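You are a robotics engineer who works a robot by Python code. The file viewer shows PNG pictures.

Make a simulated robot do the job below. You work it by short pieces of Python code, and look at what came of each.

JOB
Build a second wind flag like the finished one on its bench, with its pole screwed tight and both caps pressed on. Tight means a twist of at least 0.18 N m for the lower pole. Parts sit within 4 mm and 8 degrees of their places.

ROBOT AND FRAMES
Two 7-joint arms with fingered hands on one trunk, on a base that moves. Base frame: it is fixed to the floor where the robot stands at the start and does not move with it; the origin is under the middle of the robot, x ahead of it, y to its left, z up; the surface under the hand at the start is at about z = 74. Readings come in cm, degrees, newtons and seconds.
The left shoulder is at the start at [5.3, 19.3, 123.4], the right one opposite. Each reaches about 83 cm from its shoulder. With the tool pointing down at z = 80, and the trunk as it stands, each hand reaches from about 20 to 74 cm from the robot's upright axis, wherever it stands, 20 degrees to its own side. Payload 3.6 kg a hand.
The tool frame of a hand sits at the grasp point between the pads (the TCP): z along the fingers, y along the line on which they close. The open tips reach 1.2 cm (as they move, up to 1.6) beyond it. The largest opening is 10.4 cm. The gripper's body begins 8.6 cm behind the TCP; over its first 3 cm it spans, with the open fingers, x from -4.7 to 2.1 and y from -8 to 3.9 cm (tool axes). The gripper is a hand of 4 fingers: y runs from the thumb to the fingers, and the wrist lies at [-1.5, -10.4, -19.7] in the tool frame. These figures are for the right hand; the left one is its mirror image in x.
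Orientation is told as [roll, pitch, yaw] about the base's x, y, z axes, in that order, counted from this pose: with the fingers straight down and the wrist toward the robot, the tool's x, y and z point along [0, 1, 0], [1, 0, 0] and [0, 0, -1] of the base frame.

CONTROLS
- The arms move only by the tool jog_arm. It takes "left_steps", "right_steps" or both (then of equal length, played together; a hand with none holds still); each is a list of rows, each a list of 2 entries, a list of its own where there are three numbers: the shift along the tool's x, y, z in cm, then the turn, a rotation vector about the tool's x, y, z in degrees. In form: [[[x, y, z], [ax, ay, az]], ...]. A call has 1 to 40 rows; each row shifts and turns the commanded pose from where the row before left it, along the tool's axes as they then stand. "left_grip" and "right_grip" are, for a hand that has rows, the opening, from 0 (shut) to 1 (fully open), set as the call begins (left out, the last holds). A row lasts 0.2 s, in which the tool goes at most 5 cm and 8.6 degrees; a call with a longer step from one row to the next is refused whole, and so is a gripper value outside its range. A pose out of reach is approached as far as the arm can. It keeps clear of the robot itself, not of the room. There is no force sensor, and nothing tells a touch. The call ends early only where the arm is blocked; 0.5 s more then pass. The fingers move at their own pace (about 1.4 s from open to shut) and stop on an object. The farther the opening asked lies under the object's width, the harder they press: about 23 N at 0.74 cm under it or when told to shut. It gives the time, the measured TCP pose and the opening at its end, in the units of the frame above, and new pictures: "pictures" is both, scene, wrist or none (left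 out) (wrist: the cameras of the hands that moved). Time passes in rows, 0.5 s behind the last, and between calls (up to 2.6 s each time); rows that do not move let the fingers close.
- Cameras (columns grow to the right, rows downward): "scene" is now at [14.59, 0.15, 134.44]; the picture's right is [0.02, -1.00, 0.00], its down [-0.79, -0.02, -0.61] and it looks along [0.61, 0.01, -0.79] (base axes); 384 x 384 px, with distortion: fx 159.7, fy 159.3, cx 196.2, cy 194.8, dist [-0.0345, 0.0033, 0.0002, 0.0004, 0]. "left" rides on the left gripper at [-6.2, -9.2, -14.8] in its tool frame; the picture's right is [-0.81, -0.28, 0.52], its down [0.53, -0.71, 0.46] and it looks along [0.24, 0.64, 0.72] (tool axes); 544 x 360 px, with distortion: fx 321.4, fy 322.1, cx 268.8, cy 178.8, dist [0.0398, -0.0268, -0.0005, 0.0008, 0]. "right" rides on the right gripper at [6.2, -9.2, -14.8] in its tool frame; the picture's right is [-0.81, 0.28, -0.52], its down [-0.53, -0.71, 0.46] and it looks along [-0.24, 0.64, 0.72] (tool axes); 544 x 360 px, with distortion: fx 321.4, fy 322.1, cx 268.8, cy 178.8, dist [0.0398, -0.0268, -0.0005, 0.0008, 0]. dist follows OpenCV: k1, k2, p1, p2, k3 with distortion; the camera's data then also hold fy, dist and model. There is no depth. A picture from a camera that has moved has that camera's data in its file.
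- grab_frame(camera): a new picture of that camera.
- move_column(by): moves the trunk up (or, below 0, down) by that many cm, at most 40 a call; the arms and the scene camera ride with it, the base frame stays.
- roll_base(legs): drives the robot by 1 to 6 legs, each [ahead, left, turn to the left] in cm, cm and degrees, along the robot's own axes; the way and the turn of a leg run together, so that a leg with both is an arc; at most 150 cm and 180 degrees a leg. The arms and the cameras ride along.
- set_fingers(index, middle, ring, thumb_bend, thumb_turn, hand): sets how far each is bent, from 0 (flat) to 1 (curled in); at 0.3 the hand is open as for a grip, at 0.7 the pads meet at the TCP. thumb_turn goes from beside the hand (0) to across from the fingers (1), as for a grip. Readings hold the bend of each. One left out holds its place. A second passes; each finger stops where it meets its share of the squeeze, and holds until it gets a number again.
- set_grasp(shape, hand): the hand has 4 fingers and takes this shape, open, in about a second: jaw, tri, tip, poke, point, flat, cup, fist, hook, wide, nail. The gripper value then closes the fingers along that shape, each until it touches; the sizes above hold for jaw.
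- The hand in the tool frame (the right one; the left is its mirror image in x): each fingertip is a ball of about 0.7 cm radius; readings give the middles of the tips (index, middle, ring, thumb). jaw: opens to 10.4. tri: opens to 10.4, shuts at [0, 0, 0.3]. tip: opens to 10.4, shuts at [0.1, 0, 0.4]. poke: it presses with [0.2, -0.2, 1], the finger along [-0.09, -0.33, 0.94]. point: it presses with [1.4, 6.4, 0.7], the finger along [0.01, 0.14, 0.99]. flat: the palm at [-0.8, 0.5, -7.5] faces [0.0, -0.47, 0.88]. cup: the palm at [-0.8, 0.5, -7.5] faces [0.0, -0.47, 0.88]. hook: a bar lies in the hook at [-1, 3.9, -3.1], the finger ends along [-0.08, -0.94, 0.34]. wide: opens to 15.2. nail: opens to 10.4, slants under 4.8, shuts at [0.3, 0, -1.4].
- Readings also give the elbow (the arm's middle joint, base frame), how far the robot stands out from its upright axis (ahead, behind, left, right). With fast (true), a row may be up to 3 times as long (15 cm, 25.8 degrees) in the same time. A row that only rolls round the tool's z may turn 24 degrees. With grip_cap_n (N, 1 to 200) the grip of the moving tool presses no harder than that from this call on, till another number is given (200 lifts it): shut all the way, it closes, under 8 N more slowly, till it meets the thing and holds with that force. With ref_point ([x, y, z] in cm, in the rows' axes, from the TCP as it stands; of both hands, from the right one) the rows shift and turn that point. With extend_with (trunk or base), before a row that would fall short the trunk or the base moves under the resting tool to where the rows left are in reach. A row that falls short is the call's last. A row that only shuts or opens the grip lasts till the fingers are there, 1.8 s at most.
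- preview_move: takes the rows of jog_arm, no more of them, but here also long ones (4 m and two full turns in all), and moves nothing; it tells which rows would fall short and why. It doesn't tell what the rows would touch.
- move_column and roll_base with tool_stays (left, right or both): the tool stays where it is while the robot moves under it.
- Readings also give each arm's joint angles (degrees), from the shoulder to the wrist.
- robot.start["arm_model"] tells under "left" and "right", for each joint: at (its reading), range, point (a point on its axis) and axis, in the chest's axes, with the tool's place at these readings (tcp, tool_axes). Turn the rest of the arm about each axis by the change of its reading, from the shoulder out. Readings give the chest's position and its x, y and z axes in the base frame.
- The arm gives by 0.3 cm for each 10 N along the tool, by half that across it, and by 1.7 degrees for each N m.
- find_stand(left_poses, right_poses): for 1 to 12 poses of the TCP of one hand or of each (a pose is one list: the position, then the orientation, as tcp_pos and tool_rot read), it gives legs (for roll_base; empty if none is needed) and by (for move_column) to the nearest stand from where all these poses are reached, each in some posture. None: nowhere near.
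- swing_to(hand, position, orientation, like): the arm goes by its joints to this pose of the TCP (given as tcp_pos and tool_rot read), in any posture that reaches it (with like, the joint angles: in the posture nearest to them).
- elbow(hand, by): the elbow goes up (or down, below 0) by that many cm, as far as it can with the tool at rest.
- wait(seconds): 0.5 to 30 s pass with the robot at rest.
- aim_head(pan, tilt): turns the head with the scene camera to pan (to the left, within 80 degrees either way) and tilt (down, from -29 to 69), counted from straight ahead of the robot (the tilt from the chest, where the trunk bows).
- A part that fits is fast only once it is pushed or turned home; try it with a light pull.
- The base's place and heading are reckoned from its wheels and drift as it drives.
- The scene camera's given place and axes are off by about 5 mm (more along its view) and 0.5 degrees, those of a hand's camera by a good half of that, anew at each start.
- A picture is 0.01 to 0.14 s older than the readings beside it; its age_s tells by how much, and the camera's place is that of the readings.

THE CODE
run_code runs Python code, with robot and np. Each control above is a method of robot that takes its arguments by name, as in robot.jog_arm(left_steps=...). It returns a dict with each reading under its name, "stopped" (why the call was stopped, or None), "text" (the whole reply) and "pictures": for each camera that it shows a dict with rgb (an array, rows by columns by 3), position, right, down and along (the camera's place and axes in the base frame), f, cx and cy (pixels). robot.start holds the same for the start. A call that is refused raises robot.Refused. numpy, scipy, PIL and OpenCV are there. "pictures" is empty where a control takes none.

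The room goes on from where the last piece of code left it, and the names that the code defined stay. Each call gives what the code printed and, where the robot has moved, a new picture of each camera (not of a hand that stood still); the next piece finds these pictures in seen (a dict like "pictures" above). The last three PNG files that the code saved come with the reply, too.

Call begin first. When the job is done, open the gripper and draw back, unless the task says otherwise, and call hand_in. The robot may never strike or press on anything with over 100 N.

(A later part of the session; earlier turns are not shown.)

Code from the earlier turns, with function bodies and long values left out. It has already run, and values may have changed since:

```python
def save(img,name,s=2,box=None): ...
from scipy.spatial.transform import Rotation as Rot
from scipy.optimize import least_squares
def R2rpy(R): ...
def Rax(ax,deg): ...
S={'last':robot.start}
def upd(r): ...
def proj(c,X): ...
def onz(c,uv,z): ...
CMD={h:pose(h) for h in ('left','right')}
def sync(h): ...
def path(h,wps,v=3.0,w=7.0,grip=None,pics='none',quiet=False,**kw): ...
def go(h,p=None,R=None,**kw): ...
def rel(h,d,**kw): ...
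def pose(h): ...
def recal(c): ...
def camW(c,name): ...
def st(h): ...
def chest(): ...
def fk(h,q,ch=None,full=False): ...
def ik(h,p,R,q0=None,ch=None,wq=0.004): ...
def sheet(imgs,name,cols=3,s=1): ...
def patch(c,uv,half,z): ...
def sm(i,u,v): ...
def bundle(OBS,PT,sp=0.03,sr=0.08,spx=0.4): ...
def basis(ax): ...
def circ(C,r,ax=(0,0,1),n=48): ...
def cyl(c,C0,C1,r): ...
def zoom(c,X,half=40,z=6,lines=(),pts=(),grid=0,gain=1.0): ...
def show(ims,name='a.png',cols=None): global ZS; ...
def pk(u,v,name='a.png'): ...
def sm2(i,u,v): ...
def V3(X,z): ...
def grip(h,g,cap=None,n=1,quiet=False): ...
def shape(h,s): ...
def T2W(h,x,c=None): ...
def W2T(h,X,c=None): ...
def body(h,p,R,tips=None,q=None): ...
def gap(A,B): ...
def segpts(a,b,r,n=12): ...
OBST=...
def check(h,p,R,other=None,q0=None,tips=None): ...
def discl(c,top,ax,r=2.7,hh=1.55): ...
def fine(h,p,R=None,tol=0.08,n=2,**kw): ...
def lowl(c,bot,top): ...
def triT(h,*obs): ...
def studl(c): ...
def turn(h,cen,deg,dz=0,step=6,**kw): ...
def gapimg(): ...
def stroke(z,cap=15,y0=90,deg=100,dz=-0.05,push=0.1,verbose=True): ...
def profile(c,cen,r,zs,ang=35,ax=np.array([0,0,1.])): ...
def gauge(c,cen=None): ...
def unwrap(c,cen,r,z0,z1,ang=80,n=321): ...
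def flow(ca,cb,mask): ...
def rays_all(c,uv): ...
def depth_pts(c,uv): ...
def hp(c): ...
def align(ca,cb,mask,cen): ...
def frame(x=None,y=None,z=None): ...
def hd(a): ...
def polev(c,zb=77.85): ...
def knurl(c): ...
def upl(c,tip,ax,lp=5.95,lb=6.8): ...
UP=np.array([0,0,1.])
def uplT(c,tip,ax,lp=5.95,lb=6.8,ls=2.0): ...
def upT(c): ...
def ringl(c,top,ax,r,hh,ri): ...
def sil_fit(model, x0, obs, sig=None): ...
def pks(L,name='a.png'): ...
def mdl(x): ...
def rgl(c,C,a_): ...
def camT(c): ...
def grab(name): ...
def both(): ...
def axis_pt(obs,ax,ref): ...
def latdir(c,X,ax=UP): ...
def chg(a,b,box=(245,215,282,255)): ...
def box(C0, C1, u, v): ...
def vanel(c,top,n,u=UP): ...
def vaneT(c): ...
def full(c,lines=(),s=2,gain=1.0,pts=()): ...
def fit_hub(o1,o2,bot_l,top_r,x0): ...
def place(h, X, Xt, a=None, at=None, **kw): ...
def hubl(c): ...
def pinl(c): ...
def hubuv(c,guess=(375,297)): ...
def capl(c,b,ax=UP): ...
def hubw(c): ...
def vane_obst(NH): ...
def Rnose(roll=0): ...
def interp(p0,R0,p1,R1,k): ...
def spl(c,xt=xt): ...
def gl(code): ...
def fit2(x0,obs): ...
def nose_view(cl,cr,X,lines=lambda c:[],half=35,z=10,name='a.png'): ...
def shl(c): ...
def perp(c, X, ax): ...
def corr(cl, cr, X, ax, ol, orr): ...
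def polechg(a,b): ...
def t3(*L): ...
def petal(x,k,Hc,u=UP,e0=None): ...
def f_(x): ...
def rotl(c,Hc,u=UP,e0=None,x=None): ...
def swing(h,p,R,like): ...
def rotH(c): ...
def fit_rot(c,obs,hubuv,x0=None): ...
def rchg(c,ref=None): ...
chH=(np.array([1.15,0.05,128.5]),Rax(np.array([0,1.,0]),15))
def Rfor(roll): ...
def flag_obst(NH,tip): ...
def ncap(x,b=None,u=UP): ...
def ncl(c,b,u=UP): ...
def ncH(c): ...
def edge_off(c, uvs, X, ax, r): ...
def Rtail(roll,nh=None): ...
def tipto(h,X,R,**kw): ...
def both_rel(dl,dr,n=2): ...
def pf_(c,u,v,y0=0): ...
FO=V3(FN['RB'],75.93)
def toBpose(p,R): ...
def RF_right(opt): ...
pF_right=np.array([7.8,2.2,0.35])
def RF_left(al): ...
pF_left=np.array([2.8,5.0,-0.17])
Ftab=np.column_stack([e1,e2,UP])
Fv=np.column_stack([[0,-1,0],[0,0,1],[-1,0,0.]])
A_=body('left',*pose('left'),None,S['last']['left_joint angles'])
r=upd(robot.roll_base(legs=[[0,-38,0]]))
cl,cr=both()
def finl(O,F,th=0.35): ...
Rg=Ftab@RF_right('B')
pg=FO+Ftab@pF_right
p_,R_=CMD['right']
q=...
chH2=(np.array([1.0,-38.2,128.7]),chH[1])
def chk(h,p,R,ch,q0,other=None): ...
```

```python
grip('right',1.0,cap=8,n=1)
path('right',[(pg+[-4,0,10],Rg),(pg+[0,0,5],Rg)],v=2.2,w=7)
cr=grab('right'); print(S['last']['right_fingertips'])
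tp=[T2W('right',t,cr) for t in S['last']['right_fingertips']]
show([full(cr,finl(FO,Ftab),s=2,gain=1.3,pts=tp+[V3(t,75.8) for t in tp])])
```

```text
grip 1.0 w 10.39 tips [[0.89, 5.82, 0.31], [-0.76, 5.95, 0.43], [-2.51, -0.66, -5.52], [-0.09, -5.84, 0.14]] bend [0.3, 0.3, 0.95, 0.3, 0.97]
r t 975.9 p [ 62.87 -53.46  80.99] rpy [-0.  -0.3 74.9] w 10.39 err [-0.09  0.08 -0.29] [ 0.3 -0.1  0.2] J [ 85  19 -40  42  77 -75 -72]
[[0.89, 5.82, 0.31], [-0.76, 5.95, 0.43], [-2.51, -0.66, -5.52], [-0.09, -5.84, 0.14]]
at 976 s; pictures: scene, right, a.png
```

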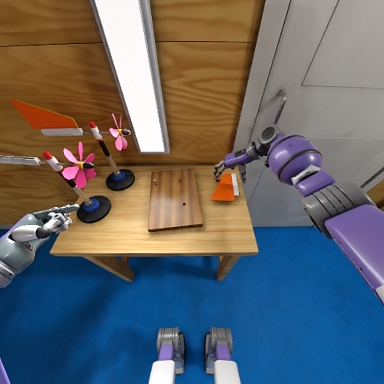

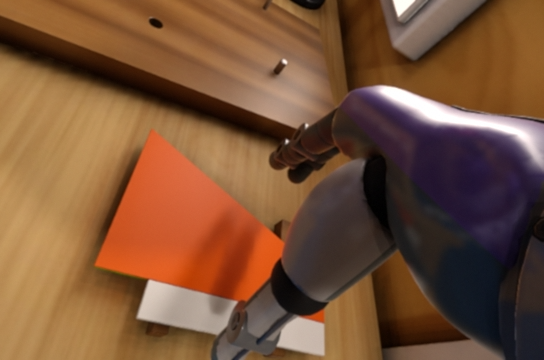

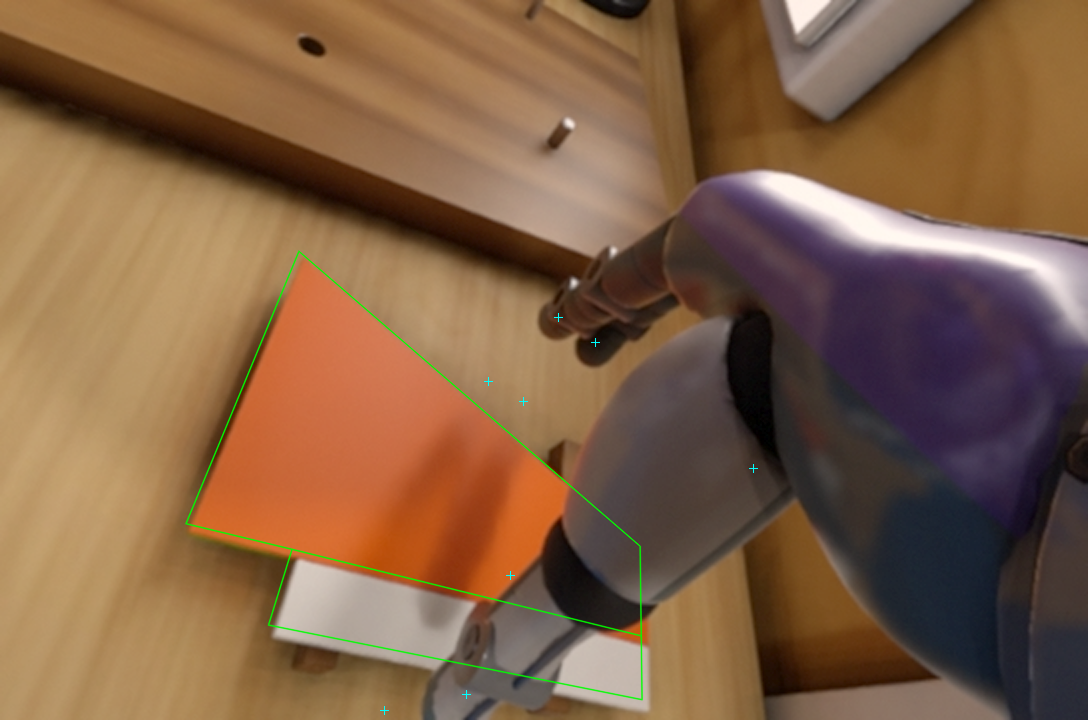

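```python
FP={'RB':[0,0],'RT':[0,10.2],'FT':[15.6,3.3],'FB':[15.6,0],'TF':[15.6,-2.05],'TR':[2.85,-2.05],'TR0':[2.85,0]}
def fit_fin(obs,O0,F0,free=(0,1,2,3,4,5),sig=(1,1,1,10,10,10)):
    def mk(x):
        v=np.zeros(6); v[list(free)]=x; return O0+F0@v[:3],F0@Rot.from_rotvec(np.radians(v[3:])).as_matrix()
    def f(x):
        O,F=mk(x); r=[proj(c,O+F@np.r_[FP[k],0][:3])-uv if isinstance(k,str) else proj(c,O+F@np.array(k,float))-uv for k,(c,uv) in obs]
        return np.r_[np.concatenate(r),0.3*x/np.array(sig)[list(free)]]
    s=least_squares(f,np.zeros(len(free))); print('fin fit',s.x.round(2),'res',s.fun[:-len(free)].round(1)); return mk(s.x)
ob=[('RT',pf_(cr,304,255)),('RB',pf_(cr,191,530)),('TR0',pf_(cr,297,558)),('TR',pf_(cr,273,635)),('TF',pf_(cr,649,710)),('FB',pf_(cr,648,645))]
O2,F2=fit_fin(ob,FO,Ftab,free=(0,1,2,5)); print(O2)
O2,F2=fit_fin(ob,FO,Ftab,free=(0,1,5)); print(O2)
pg=O2+F2@pF_right; Rg=F2@RF_right('B'); pg[2]=75.6; print(pg)
fine('right',pg+[0,0,2.2],Rg,v=0.8)
cr=grab('right'); tp=[T2W('right',t,cr) for t in S['last']['right_fingertips']]
print([(F2.T@(t-O2)).round(2) for t in tp])
show([full(cr,finl(O2,F2),s=2,gain=1.3,pts=tp)])
```

```text
fin fit [ 0.18 -0.23  0.19 -0.32] res [ 0.3  0.1 -0.3  0.6  0.  -0.4  0.  -0.3  0.1 -0.   0.1 -0. ]
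[ 55.25 -55.66  76.12]
fin fit [ 0.22 -0.18 -0.36] res [ 0.5  1.4  0.3  0.9  0.1 -0.3  0.2 -0.5 -1.3 -0.4 -1.2 -0.1]
[ 55.29 -55.62  75.93]
[ 63.18 -53.78  75.6 ]
r t 978.0 p [ 63.17 -53.77  77.9 ] rpy [ 0.  -0.2 74.4] w 10.39 err [-0.17 -0.1  -0.14] [ 0.2 -0.1  0. ] J [ 86  15 -39  30  77 -72 -79]
[array([8.36, 8.12, 1.64]), array([10.  ,  7.88,  1.52]), array([10.21,  1.02,  7.45]), array([ 6.7 , -3.46,  1.76])]
at 978 s; pictures: scene, right, a.png
```

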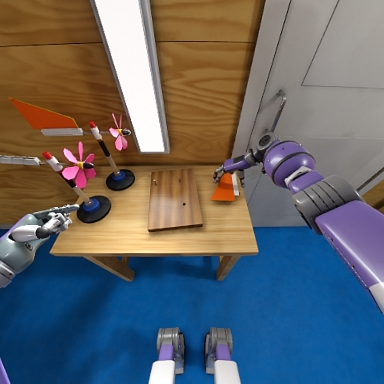

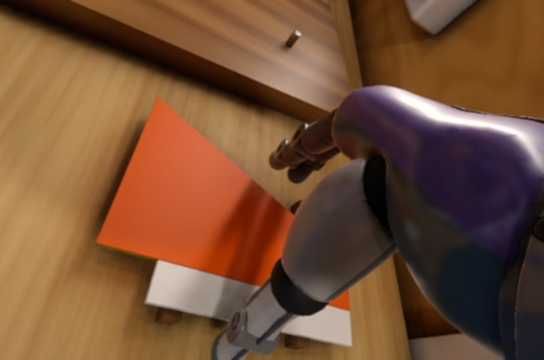

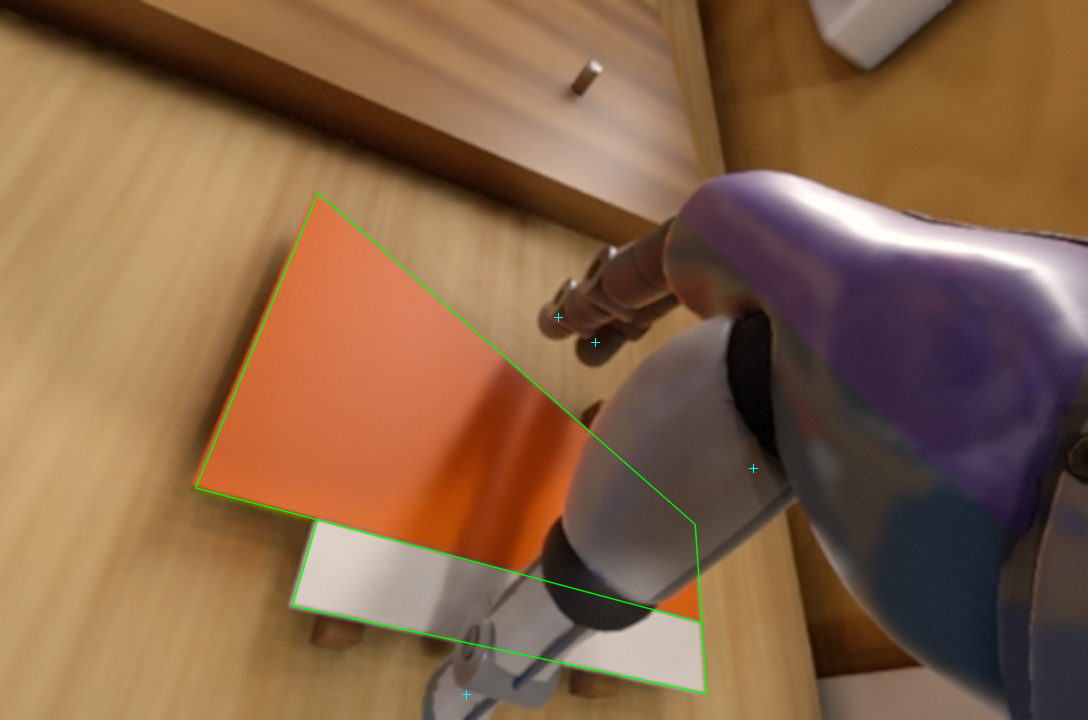

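```python
rel('right',[0,0,-2.25],v=0.4)
c0=grab('right')
grip('right',0,cap=8,n=4)
c1=grab('right'); st('right')
save(np.vstack([full(c,finl(O2,F2),s=2,gain=1.3)[100:,100:900] for c in (c0,c1)]),'a.png',1)
```

```text
r t 979.6 p [ 63.32 -53.76  75.72] rpy [ 0.  -0.2 74.4] w 10.39 err [-0.03 -0.09 -0.07] [ 0.2 -0.1  0. ] J [ 90  10 -38  13  78 -69 -90]
grip 0 w 8.7 tips [[0.9, 4.88, 0.46], [-0.81, 4.58, 0.34], [-2.49, -0.69, -5.74], [0.0, -5.12, 0.36]] bend [0.38, 0.41, 0.96, 0.34, 0.98]
r t 981.3 p [ 63.33 -53.77  75.72] rpy [ 0.  -0.2 74.4] w 8.7 err [-0.02 -0.1  -0.07] [ 0.2 -0.1  0. ] J [ 90  10 -38  14  78 -69 -90]
at 981 s; pictures: scene, right, a.png
```

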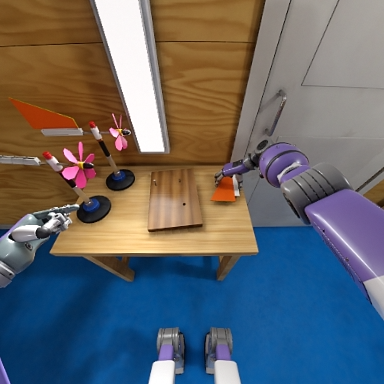

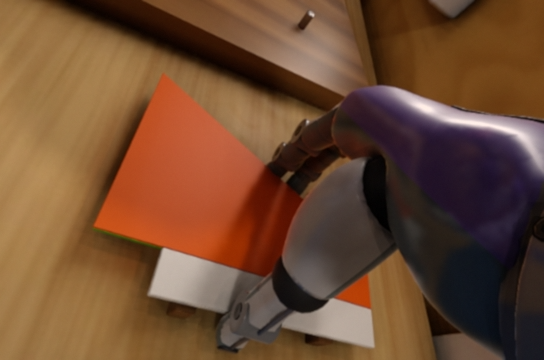

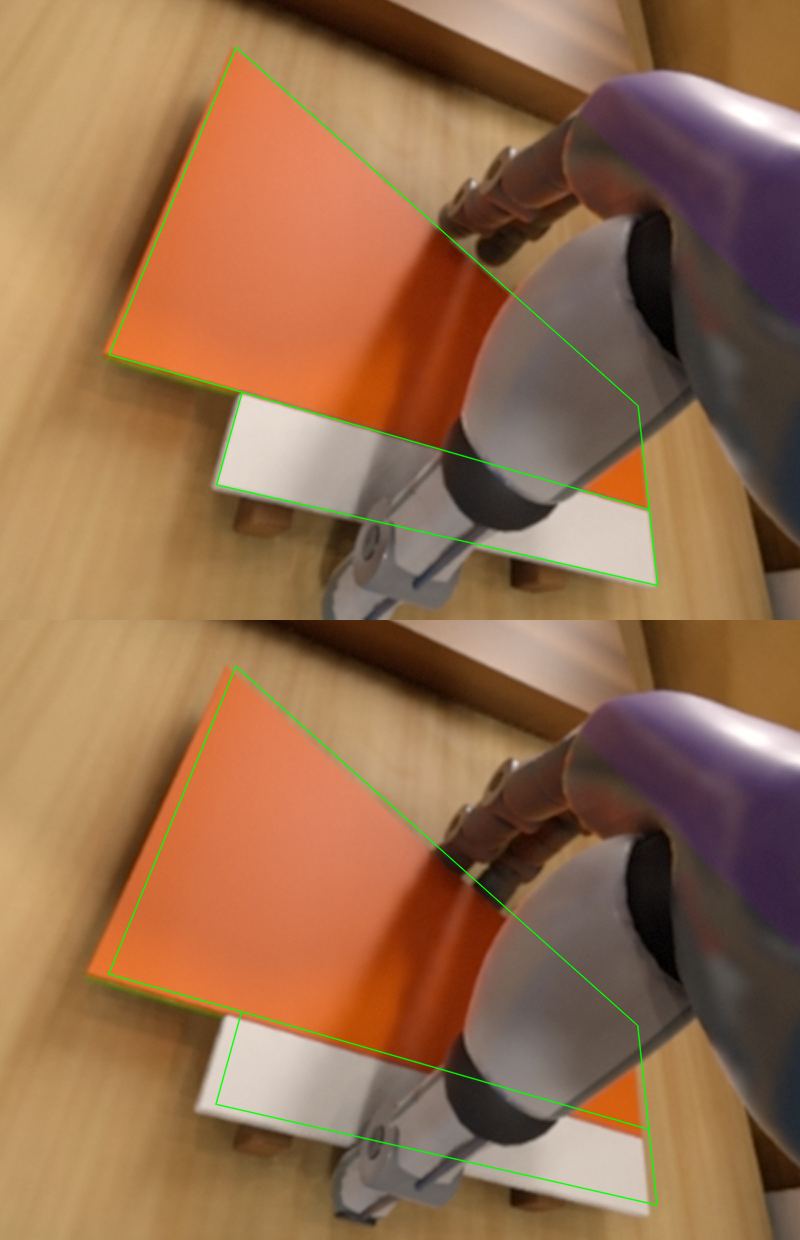

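```python
def fchg(a,b): return [chg(a,b,bx)[:2] for bx in ((148,62,185,105),(84,205,125,245),(138,275,175,310),(352,325,388,356))]
rel('right',[0,0,1.0],v=0.25,quiet=True); c2=grab('right'); print(fchg(c1,c2),S['last']['right_fingertips'])
upd(robot.wait(seconds=2)); c3=grab('right'); print(fchg(c1,c3),S['last']['right_fingertips'])
OT=c1['tcp']['right'][1].T@(O2-c1['tcp']['right'][0]); FT_=c1['tcp']['right'][1].T@F2
def finH(c,h='right'): p,R=c['tcp'][h]; return finl(p+R@OT,R@FT_)
save(full(c3,finH(c3),s=2,gain=1.3),'a.png',1)
```

```text
[(0.23, 3.77), (-2.42, 4.92), (-2.58, 2.77), (8.31, 0.14)] [[0.93, 4.81, 0.5], [-0.85, 4.37, 0.41], [-2.51, -0.5, -6.45], [-0.08, -5.21, 0.29]]
[(-0.52, 4.16), (-2.46, 4.94), (-2.59, 2.76), (8.34, 0.09)] [[0.93, 4.81, 0.5], [-0.85, 4.37, 0.41], [-2.46, -0.39, -6.63], [-0.08, -5.21, 0.29]]
at 985 s; pictures: scene, right, a.png
```

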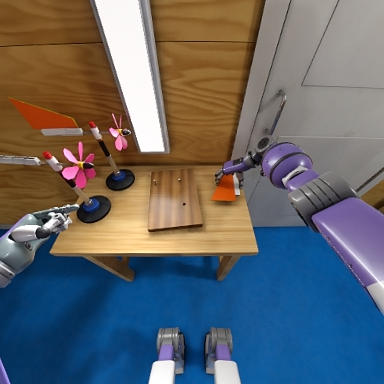

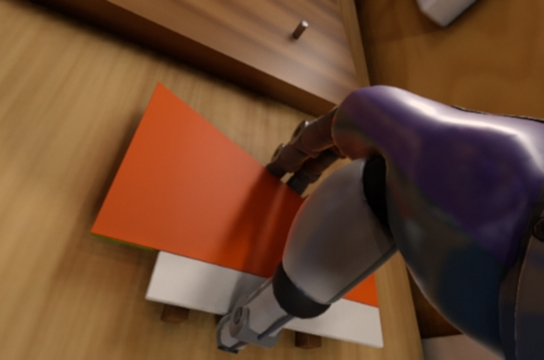

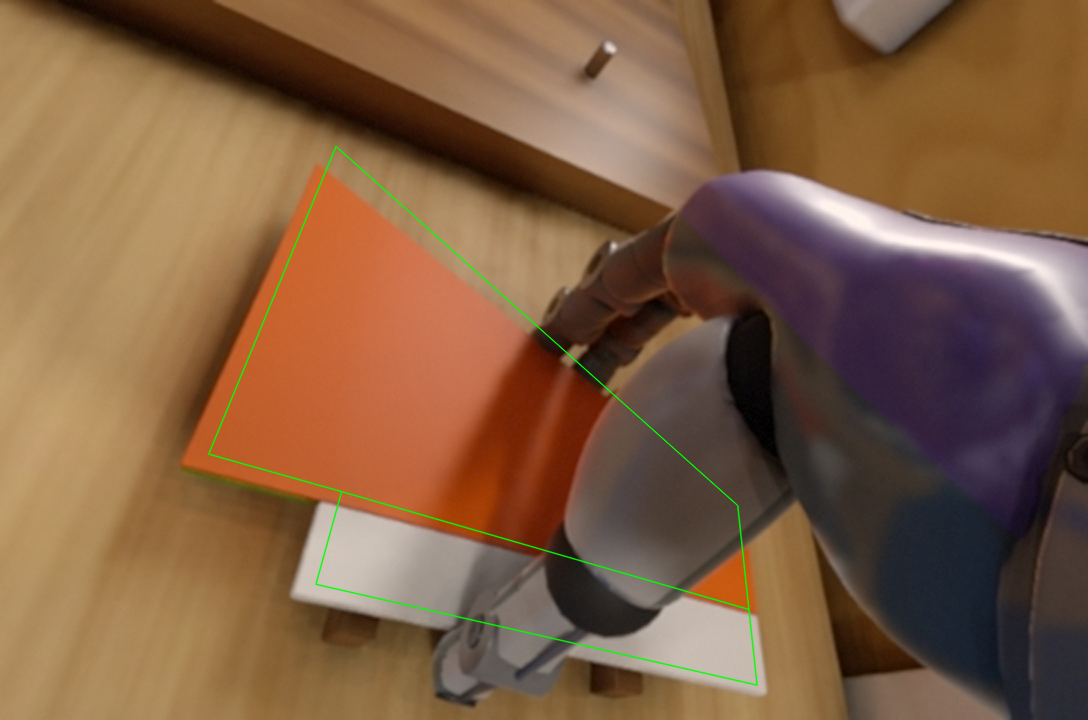

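```python
def refit(c,picks,h='right'):
    global OT,FT_
    p,R=c['tcp'][h]; O,F=fit_fin([(k,pf_(c,u,v)) for k,u,v in picks],p+R@OT,R@FT_); OT=R.T@(O-p); FT_=R.T@F
    print('O',O,'e1',F[:,0],'e3',F[:,2],'TCP in fin',F.T@(p-O)); return O,F
O3,F3=refit(c3,[('RT',319,166),('RB',183,464),('TR0',320,503),('TR',292,595),('TF',766,692),('FB',757,614)])
rel('right',[0,0,2.0],v=0.4,quiet=True); c4=grab('right'); print(fchg(c3,c4),S['last']['right_fingertips'])
save(full(c4,finH(c4),s=2,gain=1.3),'a.png',1)
```

```text
fin fit [-0.33 -0.22 -0.49 -1.9  -4.03 -0.46] res [-0.5 -0.3  0.4  1.2 -0.1 -1.1  0.  -0.5  0.3  0.6 -0.4  0.1]
O [ 54.8  -55.62  76.43] e1 [ 1.   -0.05  0.07] e3 [-0.07  0.03  1.  ] TCP in fin [ 8.29  2.47 -0.14]
[(-8.88, 15.43), (9, 9), (0.18, 7.36), (9, 9)] [[0.89, 4.89, 0.41], [-0.76, 3.71, 0.44], [-2.46, -0.39, -6.63], [0.02, -4.78, 0.37]]
at 986 s; pictures: scene, right, a.png
```

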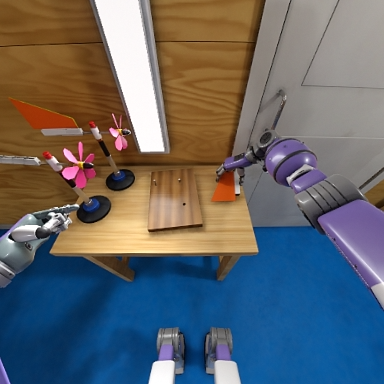

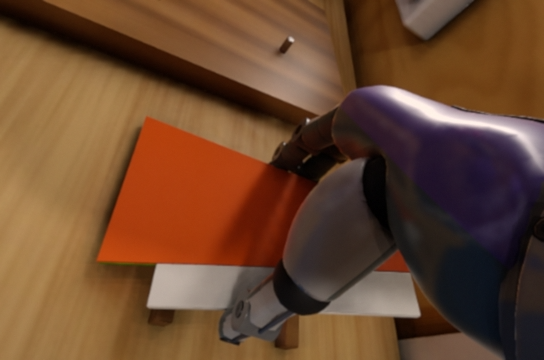

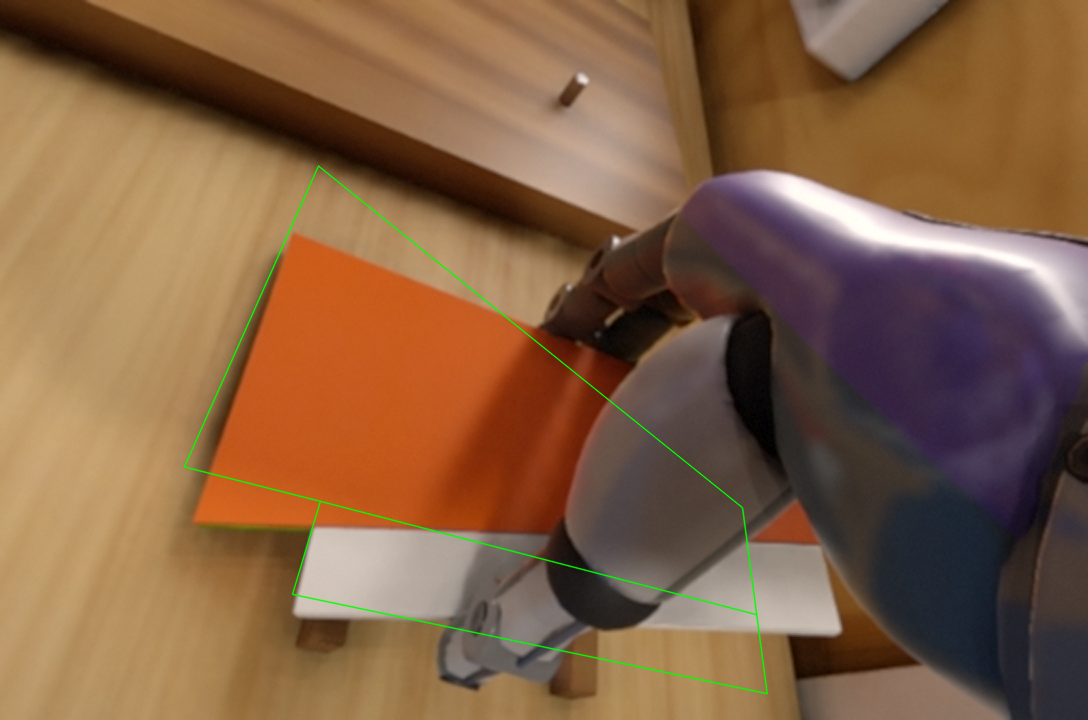

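```python
O4,F4=refit(c4,[('RT',293,234),('RB',195,521),('TR0',314,528),('TR',294,612),('TF',841,631),('FB',820,546)])
print({k:(O4+F4@np.r_[v,0]).round(1) for k,v in FP.items()})
rel('right',[0,0,-2.0],v=0.25,quiet=True); c5=grab('right'); print(S['last']['right_fingertips'])
rel('right',[0,0,-0.9],v=0.2,quiet=True); c6=grab('right'); print(S['last']['right_fingertips']); st('right')
save(np.vstack([full(c,finl(O2,F2),s=2,gain=1.3)[100:,100:900] for c in (c5,c6)]),'a.png',1)
```

```text
fin fit [  0.47  -0.13  -2.87  -0.69 -23.51   3.45] res [ 0.5 -0.1 -0.3  0.6  0.1 -1.   0.   0.6  0.2 -0.  -0.4 -0.1]
O [ 55.63 -56.01  75.78] e1 [0.89 0.03 0.46] e3 [-0.46  0.05  0.89] TCP in fin [ 8.4   2.09 -0.62]
{'RB': array([ 55.6, -56. ,  75.8]), 'RT': array([ 55.6, -45.8,  75.2]), 'FT': array([ 69.5, -52.3,  82.8]), 'FB': array([ 69.5, -55.6,  82.9]), 'TF': array([ 69.5, -57.6,  83.1]), 'TR': array([ 58.2, -58. ,  77.2]), 'TR0': array([ 58.2, -55.9,  77.1])}
[[0.75, 4.66, 0.36], [-0.83, 3.6, 0.31], [-2.46, -0.39, -6.63], [-0.05, -4.74, 0.44]]
[[0.89, 4.34, 0.38], [-0.98, 3.49, 0.32], [-2.46, -0.39, -6.63], [-0.08, -4.69, 0.25]]
r t 989.5 p [ 63.2  -53.65  75.84] rpy [ 0.  -0.1 74.4] w 7.12 err [-0.15  0.02 -0.05] [ 0.1 -0.   0. ] J [ 89  11 -39  17  79 -69 -87]
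at 989 s; pictures: scene, right, a.png
```

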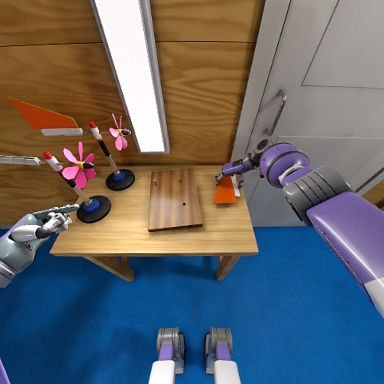

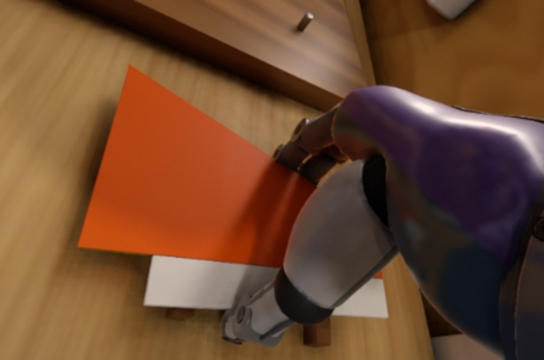

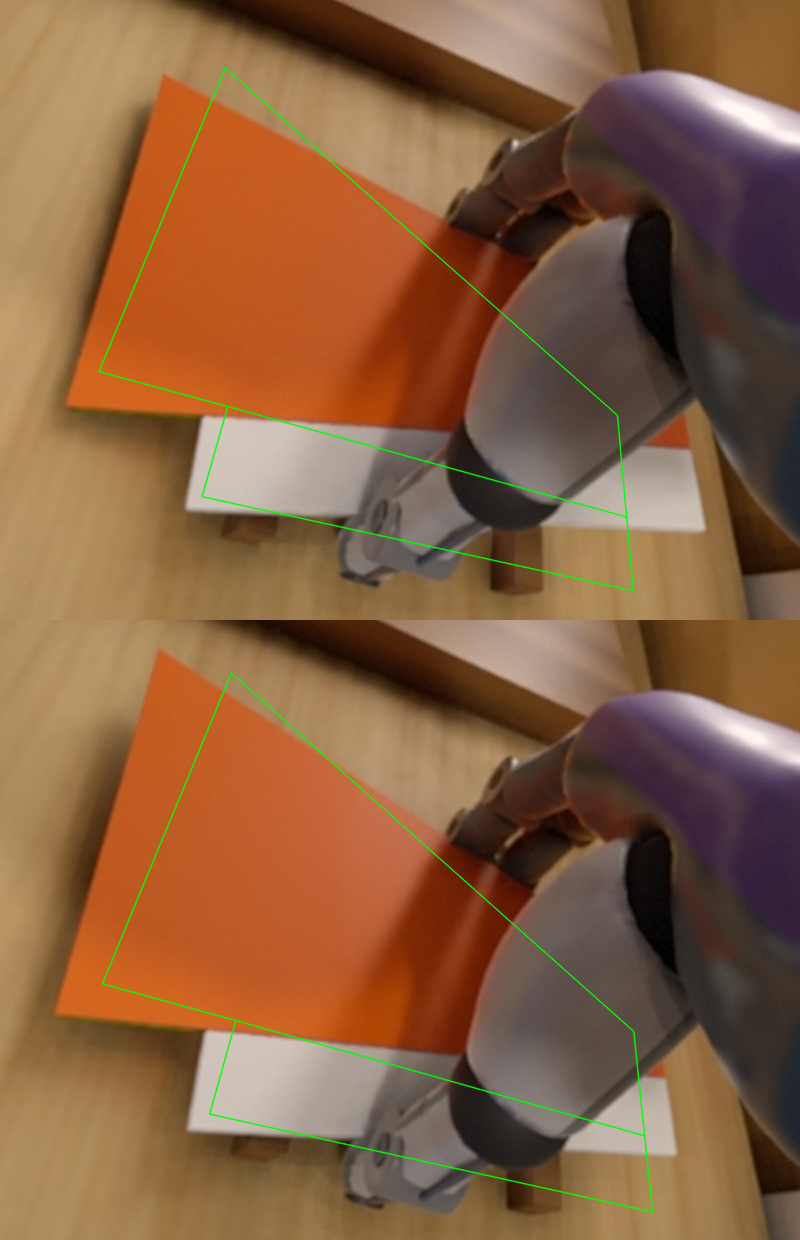

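```python
O6,F6=refit(c6,[('RT',259,130),('RB',155,494),('TR0',305,511),('TR',288,608),('TF',777,632),('FB',766,558)])
grip('right',1.0,n=3)
c7=grab('right')
save(full(c7,finl(O2,F2),s=2,gain=1.3),'a.png',1)
```

```text
fin fit [ 0.45 -0.6   2.92  8.43 19.74  2.71] res [-0.2 -0.   0.8  0.2 -0.1 -1.1 -0.4  0.8  0.4  0.9 -0.6 -0.9]
O [ 54.71 -56.33  75.6 ] e1 [0.99 0.08 0.13] e3 [-0.13 -0.08  0.99] TCP in fin [ 8.85  1.95 -0.96]
grip 1.0 w 10.35 tips [[0.93, 5.77, 0.31], [-0.82, 5.89, 0.42], [-2.51, -0.65, -5.6], [0.04, -6.04, 0.22]] bend [0.3, 0.3, 0.95, 0.3, 0.97]
at 991 s; pictures: scene, right, a.png
```

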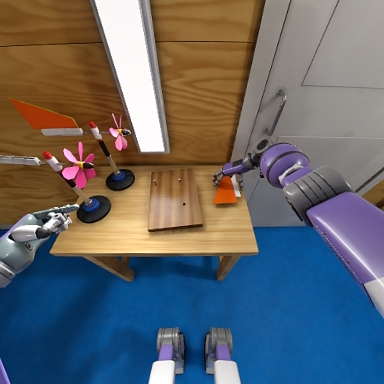

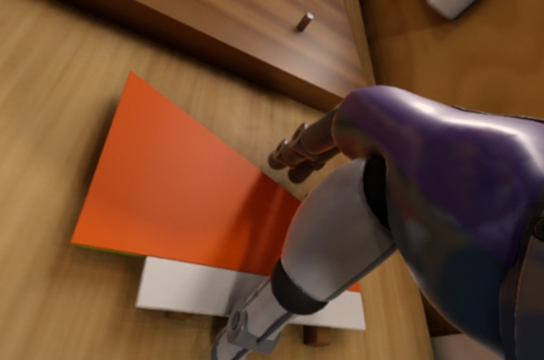

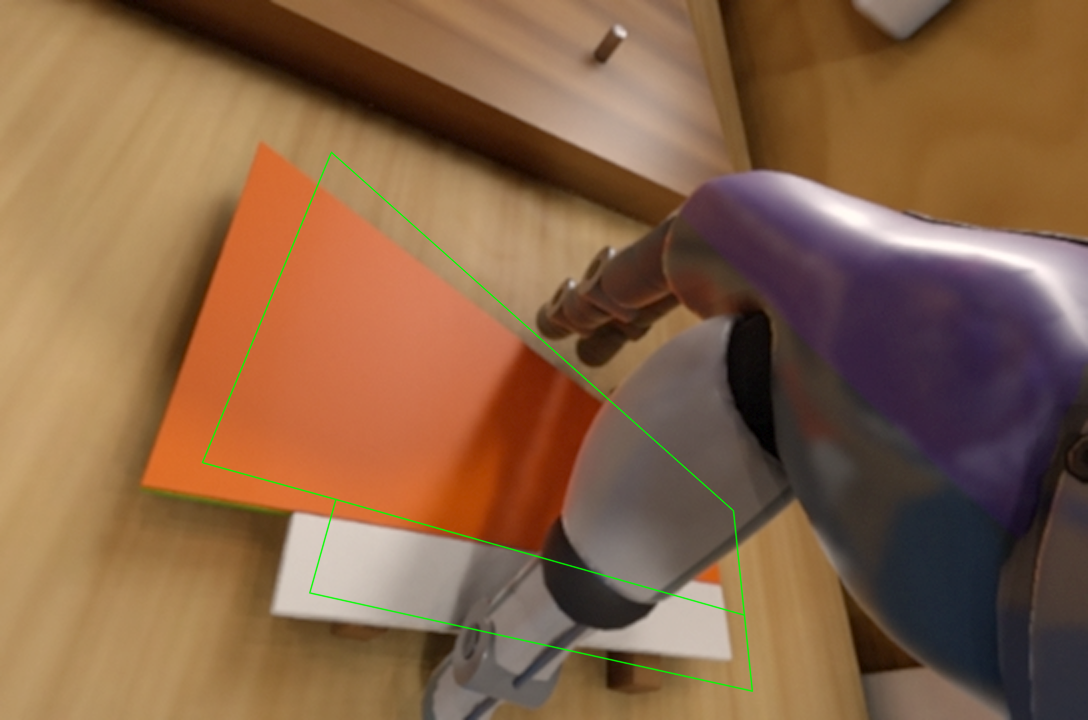

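```python
ob=[(k,pf_(c7,u,v)) for k,u,v in [('RT',261,142),('RB',143,484),('TR0',293,513),('TR',273,609),('TF',731,657),('FB',721,583)]]
O7,F7=fit_fin(ob,O2,F2,free=(0,1,2,5)); p,R=c7['tcp']['right']; print(O7,np.degrees(np.arctan2(F7[1,0],F7[0,0])),'TCP in fin',F7.T@(p-O7))
O7b,F7b=fit_fin(ob,O2,F2); print(O7b,F7b[:,2])
for uv in ((333,630),(385,632),(608,655),(660,660),(607,688),(655,692)): print(uv,F7.T@(onz(*pf_(c7,*uv),75.55 if uv[1]<680 else 74.1)-O7))
```

```text
fin fit [-0.79 -0.75 -0.04  5.51] res [ 0.2 -1.   0.8  0.9  0.1 -1.3 -0.5  0.8 -0.1  0.2 -0.7  0. ]
[ 54.47 -56.33  75.89] 2.892330002605825 TCP in fin [9.06 2.23 0.06]
fin fit [-0.8  -0.75 -0.02 -0.59 -0.03  5.49] res [-0.2 -0.1  0.6  0.7  0.  -1.5 -0.5  0.6  0.5  0.2 -0.5  0.1]
[ 54.46 -56.33  75.91] [-0.    0.01  1.  ]
(333, 630) [ 4.21 -2.25 -0.34]
(385, 632) [ 5.35 -2.2  -0.34]
(608, 655) [11.45 -2.25 -0.34]
(660, 660) [13.22 -2.25 -0.34]
(607, 688) [12.45 -2.85 -1.79]
(655, 692) [14.19 -2.86 -1.79]
at 991 s; pictures: none, as the robot has not moved
```

```python
rel('right',[0,0,2.4],v=0.6,quiet=True)
shape('right','jaw'); print(S['last']['right_fingertips'])
a=np.radians(3); RFr=frame(y=[np.sin(a),np.cos(a),0],z=[0,0,-1]); pFr=np.array([6.9,2.75,0.1])
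pg=O7+F7@pFr; Rg=F7@RFr; check('right',pg,Rg)
fine('right',pg+[0,0,2.0],Rg,v=0.8,w=4)
cr=grab('right'); tp=[T2W('right',t,cr) for t in S['last']['right_fingertips']]
print([(F7.T@(t-O7)).round(2) for t in tp])
show([full(cr,finl(O7,F7),s=2,gain=1.3,pts=tp)])
```

```text
[[0.62, 5.84, 0.31], [-1.09, 5.9, 0.39], [-2.66, 4.94, 0.17], [0.04, -6.04, 0.22]]
r [ 61.22 -53.24  75.99] q [  92    9  -40   11   79  -77 -102] e0.48 other41.1 table0.7 {'model': np.float64(34.4), 'wall': np.float64(7.9), 'base': np.float64(42.9), 'vane': np.float64(41.5), 'pole': np.float64(46.9), 'rotor': np.float64(40.8)}
r t 995.7 p [ 61.18 -53.34  78.01] rpy [ 0.2 -0.2 89.8] w 10.38 err [-0.13 -0.   -0.04] [ 0.2  0.2 -0.1] J [ 91  11 -40  18  79 -80 -97]
[array([6.59, 8.52, 1.87]), array([8.31, 8.49, 1.79]), array([9.95, 8.52, 2.17]), array([ 6.63, -3.22,  1.95])]
at 996 s; pictures: scene, right, a.png
```

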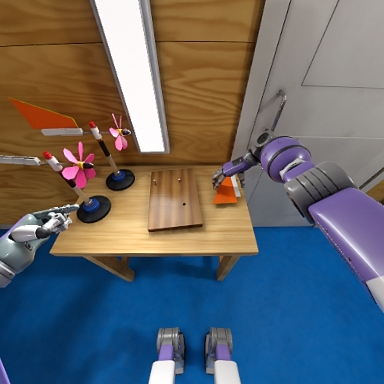

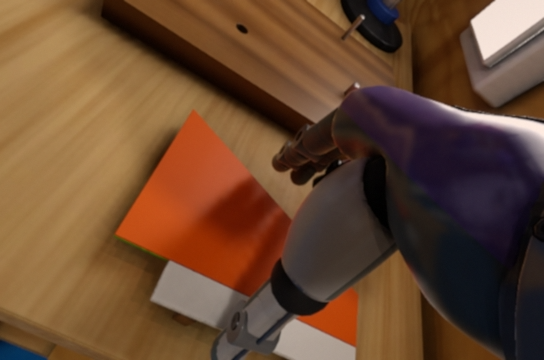

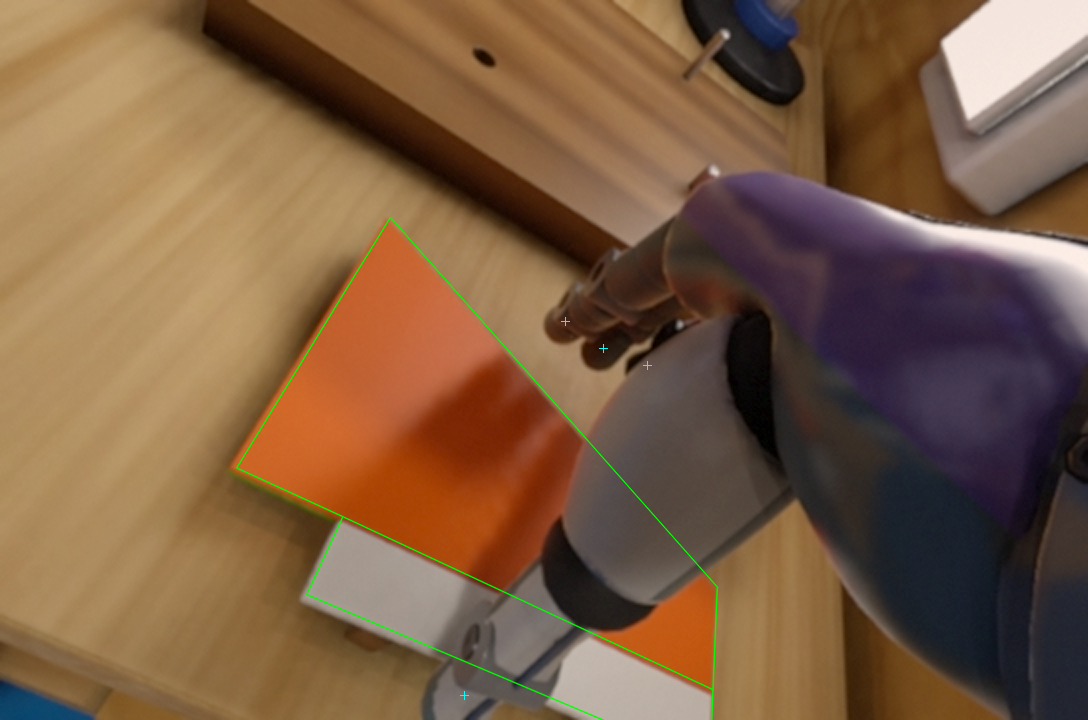

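```python
pw=np.array([40,-22,92.]); Rw=CMD['left'][1]
p_,R_=CMD['left']; q=None
for p,R in interp(p_,R_,pw,Rw,3): q=check('left',p,R,q0=q)
go('left',pw,Rw,v=2)
r=upd(robot.move_column(by=-4,tool_stays='both')); print(r['stopped']); st('right'); st('left'); print(chest()[0])
cr=grab('right'); tp=[T2W('right',t,cr) for t in S['last']['right_fingertips']]
show([full(cr,finl(O7,F7),s=2,gain=1.3,pts=tp)])
```

```text
l [ 37.   -15.68  97.54] q [-10  11  33 142  74 -45  64] e0.10 other39.7 table19.0 {'model': np.float64(23.4), 'wall': np.float64(36.8), 'base': np.float64(23.2), 'vane': np.float64(12.4), 'pole': np.float64(17.6), 'rotor': np.float64(8.0)}
l [ 38.5  -18.84  94.77] q [ -7   6  24 140  66 -43  61] e0.00 other35.5 table15.9 {'model': np.float64(22.3), 'wall': np.float64(35.0), 'base': np.float64(21.8), 'vane': np.float64(12.6), 'pole': np.float64(18.5), 'rotor': np.float64(9.4)}
l [ 40. -22.  92.] q [ -5   2  17 136  61 -41  58] e0.00 other31.3 table13.1 {'model': np.float64(21.9), 'wall': np.float64(33.4), 'base': np.float64(20.7), 'vane': np.float64(14.1), 'pole': np.float64(19.5), 'rotor': np.float64(11.0)}
l t 998.3 p [ 40.12 -22.06  92.03] rpy [-89.8  21.1  34.4] w 0.0 err [ 0.12 -0.06  0.03] [0. 0. 0.] J [ -8  13  11 136  55 -30  69]
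None
r t 999.6 p [ 61.21 -53.35  78.01] rpy [ 0.1 -0.2 89.8] w 10.38 err [-0.1  -0.01 -0.04] [ 0.2  0.1 -0.1] J [ 89  19 -41  41  80 -84 -84]
l t 999.6 p [ 40.11 -22.06  92.08] rpy [-89.8  21.1  34.4] w 0.0 err [ 0.11 -0.06  0.08] [0. 0. 0.] J [ -5  12  15 143  51 -38  76]
[  5.49 -38.44 114.87]
at 1000 s; pictures: scene, left, a.png
```

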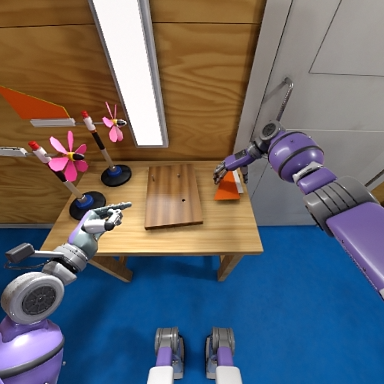

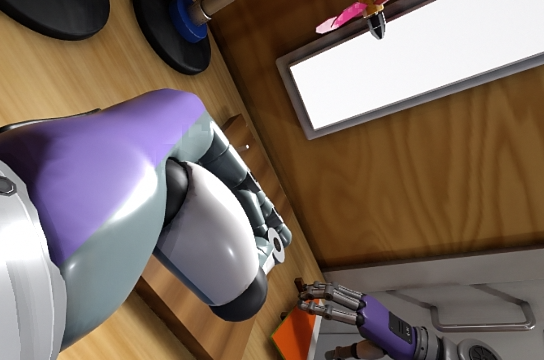

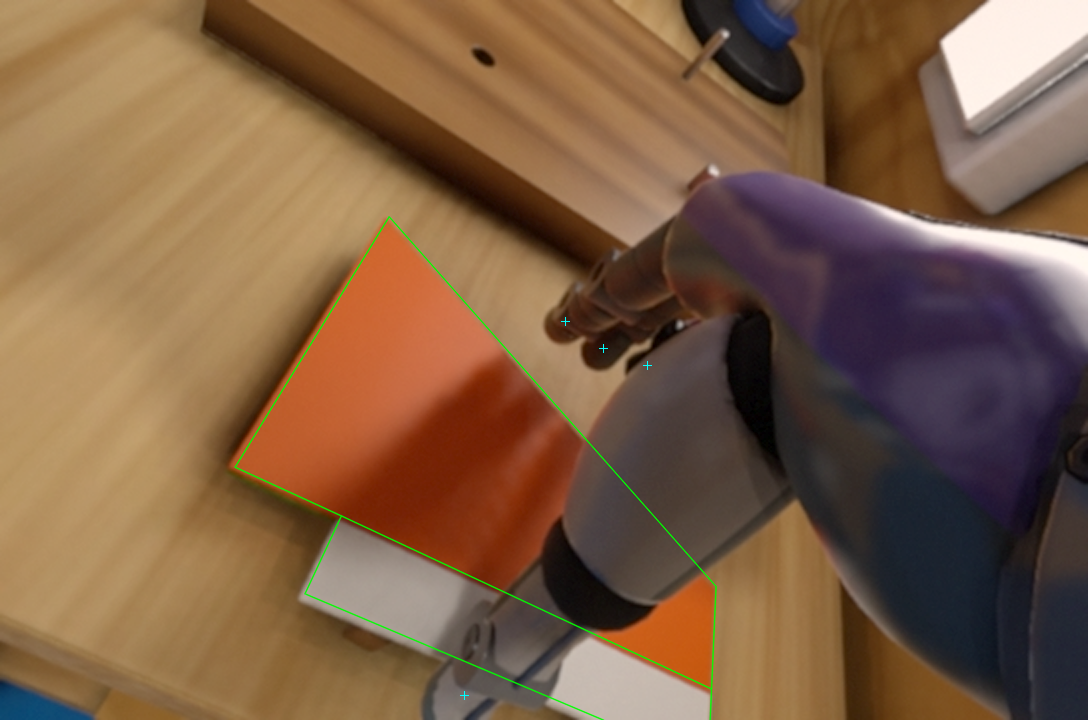

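```python
rel('right',[-0.05,-0.08,-2.15],v=0.4)
c0=grab('right')
grip('right',0,cap=9,n=4)
c1=grab('right')
rel('right',[0,0,1.0],v=0.25,quiet=True); c2=grab('right'); print(S['last']['right_fingertips'])
OT=c0['tcp']['right'][1].T@(O7-c0['tcp']['right'][0]); FT_=c0['tcp']['right'][1].T@F7
im=[full(c,finH(c),s=2,gain=1.3)[100:,100:850] for c in (c0,c1,c2)]
save(np.vstack([np.hstack(im[:2]),np.hstack([im[2],im[2]*0])]),'b.png',1)
save(full(c2,finH(c2),s=2,gain=1.3),'a.png',1)
```

```text
r t 1001.2 p [ 61.27 -53.42  75.81] rpy [ 0.1 -0.2 89.8] w 10.38 err [ 0.01 -0.   -0.09] [ 0.2  0.1 -0.1] J [ 89  17 -41  35  80 -82 -88]
grip 0 w 8.77 tips [[0.65, 5.17, 0.41], [-1.08, 4.68, 0.38], [-2.82, 4.38, 0.01], [-0.1, -5.27, 0.29]] bend [0.36, 0.4, 0.42, 0.34, 0.98]
[[0.61, 5.07, 0.39], [-1.1, 4.59, 0.34], [-2.82, 4.38, 0.01], [-0.1, -5.27, 0.29]]
at 1004 s; pictures: scene, right, b.png, a.png
```

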